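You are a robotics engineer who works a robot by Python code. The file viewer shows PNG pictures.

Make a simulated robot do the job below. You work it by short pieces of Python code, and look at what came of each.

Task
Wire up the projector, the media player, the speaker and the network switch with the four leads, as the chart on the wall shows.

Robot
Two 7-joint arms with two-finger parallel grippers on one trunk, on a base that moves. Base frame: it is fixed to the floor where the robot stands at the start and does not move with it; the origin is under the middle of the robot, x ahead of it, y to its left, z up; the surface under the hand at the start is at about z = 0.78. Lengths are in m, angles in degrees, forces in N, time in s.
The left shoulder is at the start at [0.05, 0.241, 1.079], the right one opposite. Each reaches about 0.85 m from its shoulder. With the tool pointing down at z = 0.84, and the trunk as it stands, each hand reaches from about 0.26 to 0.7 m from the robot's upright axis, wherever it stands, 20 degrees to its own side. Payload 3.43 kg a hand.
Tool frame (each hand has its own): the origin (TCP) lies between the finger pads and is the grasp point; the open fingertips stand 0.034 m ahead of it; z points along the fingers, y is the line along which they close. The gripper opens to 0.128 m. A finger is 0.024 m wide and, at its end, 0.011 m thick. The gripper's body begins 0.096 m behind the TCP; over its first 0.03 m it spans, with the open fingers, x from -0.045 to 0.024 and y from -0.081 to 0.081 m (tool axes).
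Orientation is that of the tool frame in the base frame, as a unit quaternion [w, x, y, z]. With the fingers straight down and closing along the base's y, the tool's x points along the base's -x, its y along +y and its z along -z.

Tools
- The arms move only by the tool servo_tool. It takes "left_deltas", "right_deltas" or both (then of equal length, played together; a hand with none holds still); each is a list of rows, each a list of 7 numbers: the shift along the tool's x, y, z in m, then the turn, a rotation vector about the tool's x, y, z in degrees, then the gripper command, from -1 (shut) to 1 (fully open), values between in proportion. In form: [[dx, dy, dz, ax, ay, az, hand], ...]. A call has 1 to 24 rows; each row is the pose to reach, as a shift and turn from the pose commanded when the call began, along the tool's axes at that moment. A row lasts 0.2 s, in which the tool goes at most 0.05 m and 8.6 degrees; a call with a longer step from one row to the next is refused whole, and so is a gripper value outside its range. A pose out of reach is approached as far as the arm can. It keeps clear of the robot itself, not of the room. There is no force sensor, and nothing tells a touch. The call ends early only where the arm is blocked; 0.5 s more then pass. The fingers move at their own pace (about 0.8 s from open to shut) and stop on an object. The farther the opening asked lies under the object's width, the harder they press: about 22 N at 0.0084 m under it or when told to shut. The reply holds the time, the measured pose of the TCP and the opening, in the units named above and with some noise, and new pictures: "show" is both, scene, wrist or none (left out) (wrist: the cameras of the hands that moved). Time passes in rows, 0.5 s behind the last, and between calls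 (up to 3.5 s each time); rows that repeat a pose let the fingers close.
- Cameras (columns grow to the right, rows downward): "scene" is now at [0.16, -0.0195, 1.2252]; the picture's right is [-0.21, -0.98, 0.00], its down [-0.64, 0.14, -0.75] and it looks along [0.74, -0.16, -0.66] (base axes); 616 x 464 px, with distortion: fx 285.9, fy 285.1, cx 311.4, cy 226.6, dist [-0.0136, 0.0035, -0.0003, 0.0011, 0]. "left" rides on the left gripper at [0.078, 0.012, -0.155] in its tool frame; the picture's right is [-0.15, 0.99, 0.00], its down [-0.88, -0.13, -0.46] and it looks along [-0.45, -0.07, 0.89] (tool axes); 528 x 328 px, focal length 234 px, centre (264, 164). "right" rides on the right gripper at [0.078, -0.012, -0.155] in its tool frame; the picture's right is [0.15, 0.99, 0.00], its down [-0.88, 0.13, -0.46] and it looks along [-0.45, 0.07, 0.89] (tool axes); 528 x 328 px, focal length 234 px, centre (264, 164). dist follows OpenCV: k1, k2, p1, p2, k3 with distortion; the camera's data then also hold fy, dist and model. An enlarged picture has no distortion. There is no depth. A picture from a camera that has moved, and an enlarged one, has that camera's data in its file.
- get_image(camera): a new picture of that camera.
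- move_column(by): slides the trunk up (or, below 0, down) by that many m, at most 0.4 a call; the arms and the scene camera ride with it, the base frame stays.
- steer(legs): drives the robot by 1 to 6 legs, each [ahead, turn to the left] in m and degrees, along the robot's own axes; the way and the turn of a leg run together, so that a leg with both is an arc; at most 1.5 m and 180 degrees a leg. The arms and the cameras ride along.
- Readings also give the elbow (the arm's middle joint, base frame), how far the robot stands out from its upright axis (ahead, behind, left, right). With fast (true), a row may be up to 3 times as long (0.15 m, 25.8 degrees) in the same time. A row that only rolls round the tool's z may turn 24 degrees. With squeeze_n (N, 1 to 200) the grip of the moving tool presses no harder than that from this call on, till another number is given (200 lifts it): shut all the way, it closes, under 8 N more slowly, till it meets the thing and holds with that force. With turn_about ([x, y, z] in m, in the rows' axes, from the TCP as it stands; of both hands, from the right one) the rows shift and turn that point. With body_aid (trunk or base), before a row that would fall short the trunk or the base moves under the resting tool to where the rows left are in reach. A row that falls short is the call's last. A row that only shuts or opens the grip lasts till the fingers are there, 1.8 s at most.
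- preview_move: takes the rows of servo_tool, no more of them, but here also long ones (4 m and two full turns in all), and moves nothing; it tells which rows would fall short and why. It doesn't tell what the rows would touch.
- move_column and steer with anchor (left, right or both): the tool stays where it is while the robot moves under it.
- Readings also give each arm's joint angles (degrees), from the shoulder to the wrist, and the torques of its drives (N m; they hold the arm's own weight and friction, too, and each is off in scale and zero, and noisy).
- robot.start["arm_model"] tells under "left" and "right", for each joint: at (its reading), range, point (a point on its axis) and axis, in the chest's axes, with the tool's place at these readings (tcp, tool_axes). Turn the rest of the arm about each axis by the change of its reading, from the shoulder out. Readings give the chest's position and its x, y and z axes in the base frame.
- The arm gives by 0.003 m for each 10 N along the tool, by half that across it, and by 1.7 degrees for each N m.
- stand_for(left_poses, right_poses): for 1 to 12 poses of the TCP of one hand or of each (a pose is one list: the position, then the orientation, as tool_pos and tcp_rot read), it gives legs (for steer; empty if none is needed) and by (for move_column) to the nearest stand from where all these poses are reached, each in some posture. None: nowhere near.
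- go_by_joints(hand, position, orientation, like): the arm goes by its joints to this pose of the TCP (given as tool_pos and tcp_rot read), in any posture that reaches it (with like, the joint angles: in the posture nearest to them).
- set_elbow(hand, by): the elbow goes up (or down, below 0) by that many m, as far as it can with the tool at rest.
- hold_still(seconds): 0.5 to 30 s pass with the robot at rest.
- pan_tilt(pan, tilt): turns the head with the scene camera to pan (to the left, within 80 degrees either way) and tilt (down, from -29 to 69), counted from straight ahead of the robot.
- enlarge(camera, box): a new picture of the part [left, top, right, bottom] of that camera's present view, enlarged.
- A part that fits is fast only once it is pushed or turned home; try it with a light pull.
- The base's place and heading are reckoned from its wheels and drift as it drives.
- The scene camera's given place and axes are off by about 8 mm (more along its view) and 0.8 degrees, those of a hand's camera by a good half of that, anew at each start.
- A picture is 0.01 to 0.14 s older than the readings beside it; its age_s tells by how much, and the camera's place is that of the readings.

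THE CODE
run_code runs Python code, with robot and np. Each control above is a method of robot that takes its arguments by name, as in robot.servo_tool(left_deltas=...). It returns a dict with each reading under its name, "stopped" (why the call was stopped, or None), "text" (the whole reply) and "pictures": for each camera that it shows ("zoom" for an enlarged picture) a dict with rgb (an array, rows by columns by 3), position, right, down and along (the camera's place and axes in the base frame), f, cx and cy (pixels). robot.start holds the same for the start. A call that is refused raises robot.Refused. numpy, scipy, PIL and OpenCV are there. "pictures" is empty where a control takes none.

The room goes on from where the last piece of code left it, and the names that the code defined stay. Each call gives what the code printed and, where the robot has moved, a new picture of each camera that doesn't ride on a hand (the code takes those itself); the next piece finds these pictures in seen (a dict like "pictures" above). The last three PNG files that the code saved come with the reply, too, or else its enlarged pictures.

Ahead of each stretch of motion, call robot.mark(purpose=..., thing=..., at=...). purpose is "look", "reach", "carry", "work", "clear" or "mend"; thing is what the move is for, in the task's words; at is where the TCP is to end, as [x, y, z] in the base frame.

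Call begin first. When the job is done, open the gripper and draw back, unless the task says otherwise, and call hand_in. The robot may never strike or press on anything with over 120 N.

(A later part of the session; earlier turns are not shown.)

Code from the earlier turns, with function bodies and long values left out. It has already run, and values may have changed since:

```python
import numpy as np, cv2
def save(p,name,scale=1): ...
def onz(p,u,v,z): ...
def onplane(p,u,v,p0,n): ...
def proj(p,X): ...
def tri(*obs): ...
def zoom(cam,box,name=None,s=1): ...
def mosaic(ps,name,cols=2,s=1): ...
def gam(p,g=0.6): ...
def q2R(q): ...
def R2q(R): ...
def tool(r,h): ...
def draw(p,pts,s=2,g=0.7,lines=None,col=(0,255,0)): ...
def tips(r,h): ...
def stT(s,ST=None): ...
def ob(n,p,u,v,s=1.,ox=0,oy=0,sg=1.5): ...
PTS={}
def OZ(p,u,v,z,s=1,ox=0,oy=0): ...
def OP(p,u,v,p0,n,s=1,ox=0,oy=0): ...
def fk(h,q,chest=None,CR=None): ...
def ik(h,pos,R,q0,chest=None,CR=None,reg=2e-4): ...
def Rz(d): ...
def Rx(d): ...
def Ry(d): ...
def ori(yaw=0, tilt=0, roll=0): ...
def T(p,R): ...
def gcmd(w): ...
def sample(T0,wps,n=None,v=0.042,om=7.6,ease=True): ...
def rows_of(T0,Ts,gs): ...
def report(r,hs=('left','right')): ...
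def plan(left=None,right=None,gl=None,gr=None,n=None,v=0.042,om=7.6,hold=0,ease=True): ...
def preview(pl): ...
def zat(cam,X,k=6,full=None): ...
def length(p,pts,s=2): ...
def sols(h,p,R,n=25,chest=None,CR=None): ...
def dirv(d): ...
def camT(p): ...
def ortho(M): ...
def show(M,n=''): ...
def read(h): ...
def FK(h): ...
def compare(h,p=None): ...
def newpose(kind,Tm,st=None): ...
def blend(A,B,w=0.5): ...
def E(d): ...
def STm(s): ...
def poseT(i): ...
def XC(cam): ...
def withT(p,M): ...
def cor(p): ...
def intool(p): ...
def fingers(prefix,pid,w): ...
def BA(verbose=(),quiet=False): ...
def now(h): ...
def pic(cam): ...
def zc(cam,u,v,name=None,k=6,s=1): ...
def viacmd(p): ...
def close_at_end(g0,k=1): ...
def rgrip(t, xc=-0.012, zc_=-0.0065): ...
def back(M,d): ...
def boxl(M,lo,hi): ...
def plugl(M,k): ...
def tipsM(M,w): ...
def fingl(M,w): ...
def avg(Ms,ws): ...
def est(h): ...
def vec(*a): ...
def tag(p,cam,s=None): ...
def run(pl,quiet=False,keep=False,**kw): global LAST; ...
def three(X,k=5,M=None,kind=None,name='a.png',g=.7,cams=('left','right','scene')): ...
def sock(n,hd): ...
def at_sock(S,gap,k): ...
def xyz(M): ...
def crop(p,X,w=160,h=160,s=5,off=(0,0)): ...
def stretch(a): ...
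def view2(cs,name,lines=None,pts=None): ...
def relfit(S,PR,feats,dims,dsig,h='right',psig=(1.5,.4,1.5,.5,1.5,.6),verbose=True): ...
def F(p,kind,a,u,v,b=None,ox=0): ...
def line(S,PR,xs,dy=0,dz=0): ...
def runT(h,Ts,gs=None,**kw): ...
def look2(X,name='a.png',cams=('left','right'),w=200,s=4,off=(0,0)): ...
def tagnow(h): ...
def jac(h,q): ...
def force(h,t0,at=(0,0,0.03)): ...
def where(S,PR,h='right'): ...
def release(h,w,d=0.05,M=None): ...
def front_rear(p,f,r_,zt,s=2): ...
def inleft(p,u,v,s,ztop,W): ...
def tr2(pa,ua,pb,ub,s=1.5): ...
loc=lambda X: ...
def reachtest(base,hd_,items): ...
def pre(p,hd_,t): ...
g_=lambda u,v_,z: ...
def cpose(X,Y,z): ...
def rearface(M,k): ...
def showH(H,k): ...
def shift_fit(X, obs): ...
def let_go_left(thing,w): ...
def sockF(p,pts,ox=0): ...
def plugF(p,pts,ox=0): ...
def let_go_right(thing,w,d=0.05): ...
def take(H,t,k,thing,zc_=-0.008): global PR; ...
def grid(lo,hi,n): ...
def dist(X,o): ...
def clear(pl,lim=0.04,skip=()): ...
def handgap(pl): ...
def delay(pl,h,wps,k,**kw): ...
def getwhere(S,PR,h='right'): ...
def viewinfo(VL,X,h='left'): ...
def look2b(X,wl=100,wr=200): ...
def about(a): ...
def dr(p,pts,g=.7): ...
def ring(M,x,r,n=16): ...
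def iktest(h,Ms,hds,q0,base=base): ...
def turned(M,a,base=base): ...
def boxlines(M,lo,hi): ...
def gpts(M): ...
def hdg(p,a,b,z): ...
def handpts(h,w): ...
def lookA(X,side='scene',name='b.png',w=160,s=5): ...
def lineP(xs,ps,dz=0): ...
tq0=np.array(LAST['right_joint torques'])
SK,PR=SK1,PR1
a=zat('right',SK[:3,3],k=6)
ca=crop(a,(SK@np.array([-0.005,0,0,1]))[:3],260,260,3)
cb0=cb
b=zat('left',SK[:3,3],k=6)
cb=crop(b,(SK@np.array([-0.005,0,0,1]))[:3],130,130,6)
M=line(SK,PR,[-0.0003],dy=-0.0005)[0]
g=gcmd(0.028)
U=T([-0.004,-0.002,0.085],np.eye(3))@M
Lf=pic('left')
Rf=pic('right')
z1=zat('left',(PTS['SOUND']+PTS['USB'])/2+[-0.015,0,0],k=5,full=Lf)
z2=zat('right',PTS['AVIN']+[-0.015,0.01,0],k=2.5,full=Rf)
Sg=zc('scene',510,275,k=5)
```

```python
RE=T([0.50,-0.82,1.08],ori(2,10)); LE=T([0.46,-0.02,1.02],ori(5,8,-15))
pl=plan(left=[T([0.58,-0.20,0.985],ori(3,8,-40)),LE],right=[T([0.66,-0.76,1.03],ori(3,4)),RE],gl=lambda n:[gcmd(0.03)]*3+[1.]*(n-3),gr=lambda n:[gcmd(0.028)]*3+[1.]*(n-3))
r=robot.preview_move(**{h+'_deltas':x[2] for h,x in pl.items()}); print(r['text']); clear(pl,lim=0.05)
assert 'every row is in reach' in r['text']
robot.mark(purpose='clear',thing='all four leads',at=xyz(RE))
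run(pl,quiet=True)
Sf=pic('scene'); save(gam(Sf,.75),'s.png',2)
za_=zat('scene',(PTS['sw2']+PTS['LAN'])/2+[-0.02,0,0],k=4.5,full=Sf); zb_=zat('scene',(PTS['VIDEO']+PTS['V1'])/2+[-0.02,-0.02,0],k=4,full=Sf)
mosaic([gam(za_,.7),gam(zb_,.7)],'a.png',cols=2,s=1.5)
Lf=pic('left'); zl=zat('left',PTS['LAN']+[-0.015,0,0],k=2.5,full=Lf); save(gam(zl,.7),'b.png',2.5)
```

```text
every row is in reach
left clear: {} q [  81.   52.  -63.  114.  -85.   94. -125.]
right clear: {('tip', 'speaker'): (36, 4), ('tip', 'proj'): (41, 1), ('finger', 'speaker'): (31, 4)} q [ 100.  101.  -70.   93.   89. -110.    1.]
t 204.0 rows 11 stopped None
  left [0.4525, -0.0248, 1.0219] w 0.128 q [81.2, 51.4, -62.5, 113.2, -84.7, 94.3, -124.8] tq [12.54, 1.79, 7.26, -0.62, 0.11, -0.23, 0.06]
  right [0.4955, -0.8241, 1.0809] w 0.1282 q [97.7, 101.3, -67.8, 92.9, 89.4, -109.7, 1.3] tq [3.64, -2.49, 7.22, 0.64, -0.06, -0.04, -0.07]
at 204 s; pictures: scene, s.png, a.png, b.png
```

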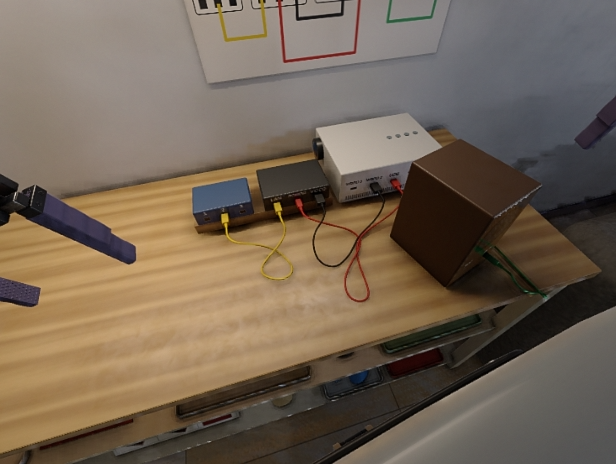

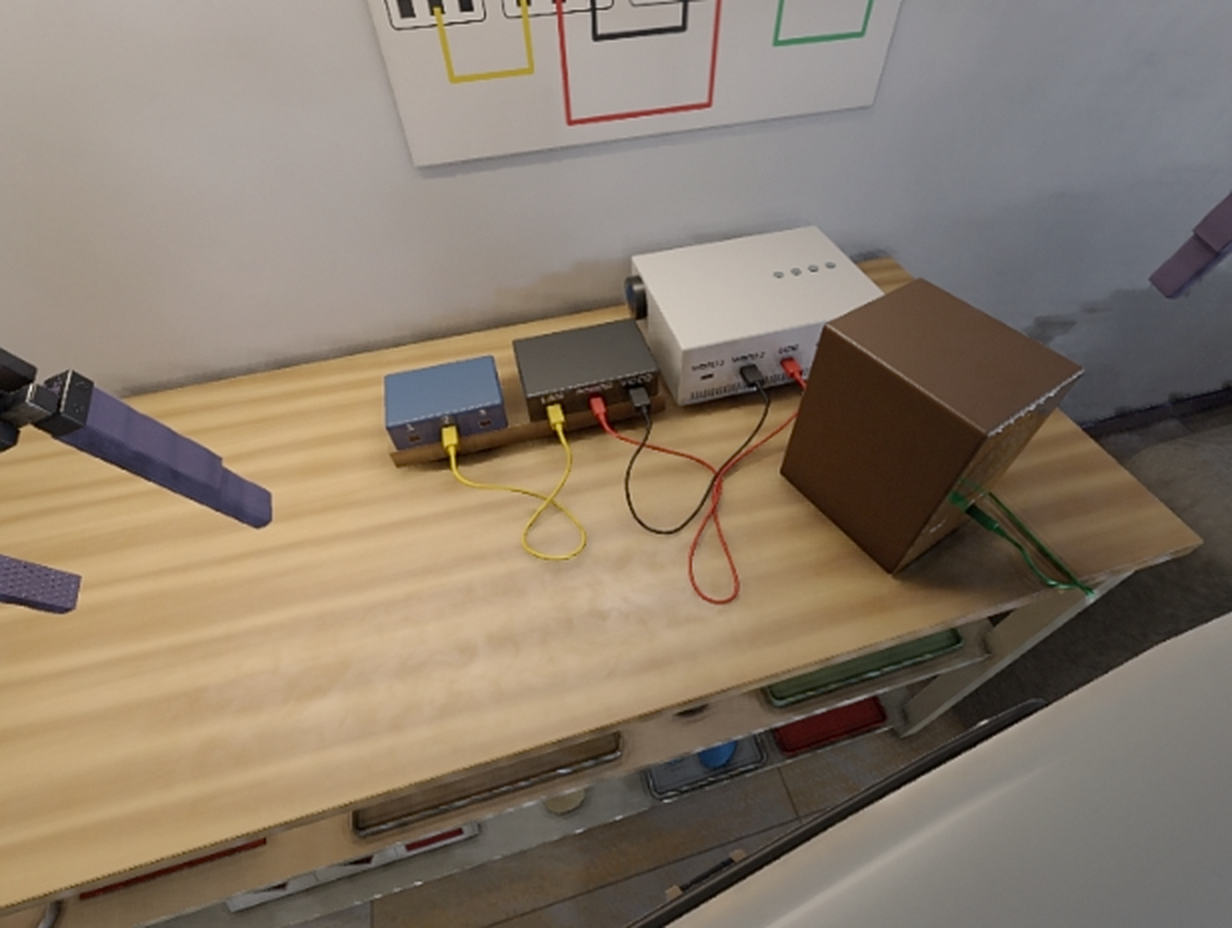

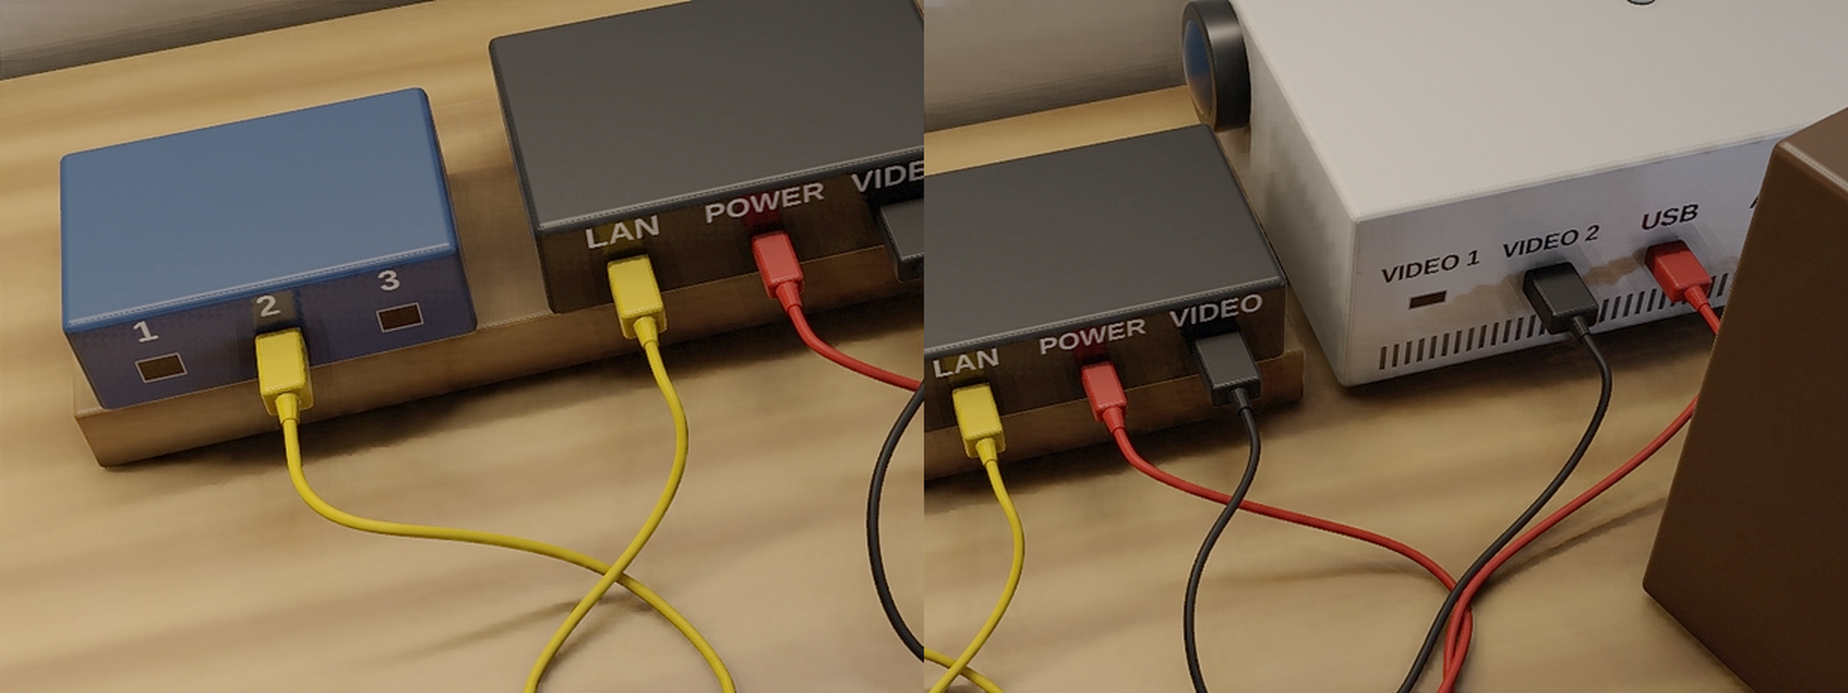

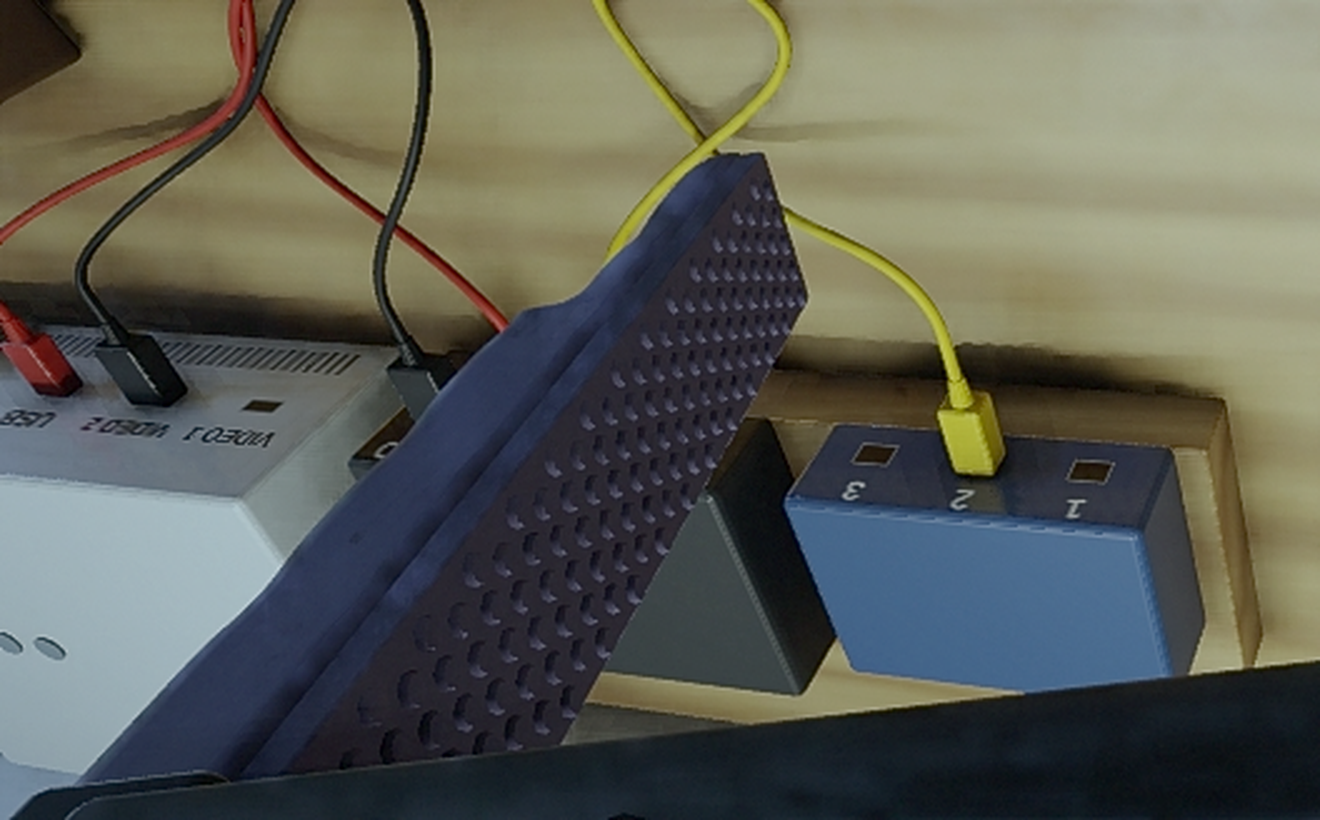

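```python
Rf=pic('right'); a=zat('right',PTS['AUX']+[-0.015,-0.005,0],k=5,full=Rf); b=zat('right',PTS['SOUND']+[-0.015,0,0],k=5,full=Rf); c=zat('left',PTS['SOUND']+[-0.015,0.02,0],k=6)
mosaic([gam(Rf,.7),gam(a,.6),gam(b,.7),gam(c,.7)],'a.png',cols=2,s=1.5)
```

```text
at 204 s; pictures: a.png
```

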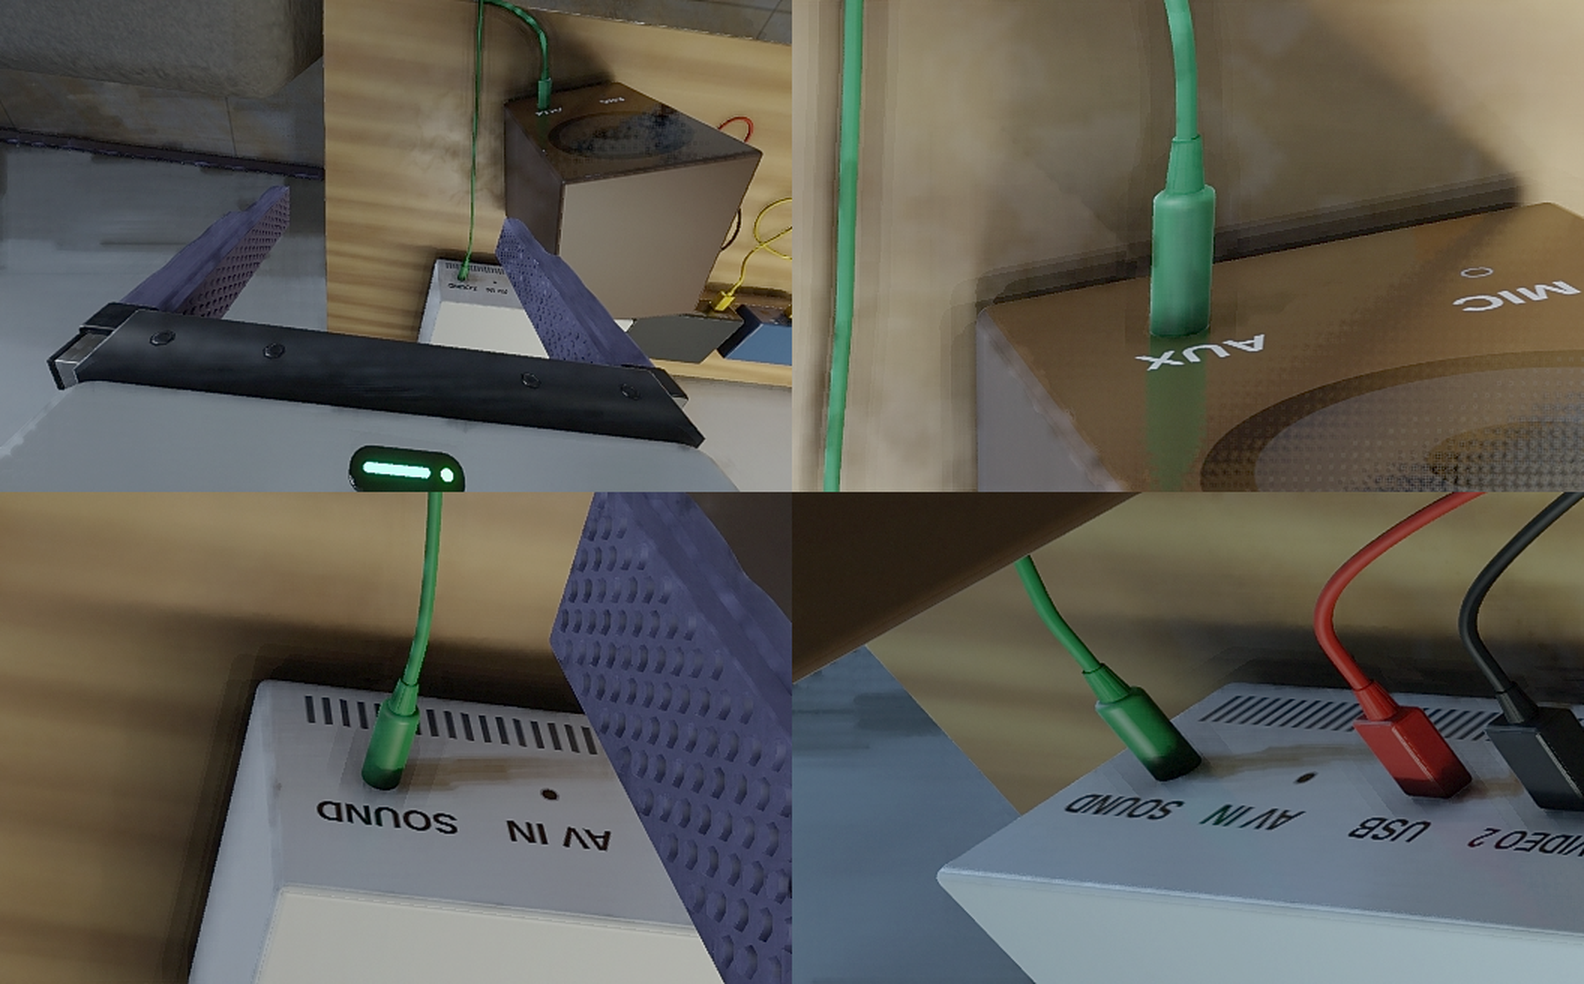

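Request:
hand_in()

```text
Handed in.
```

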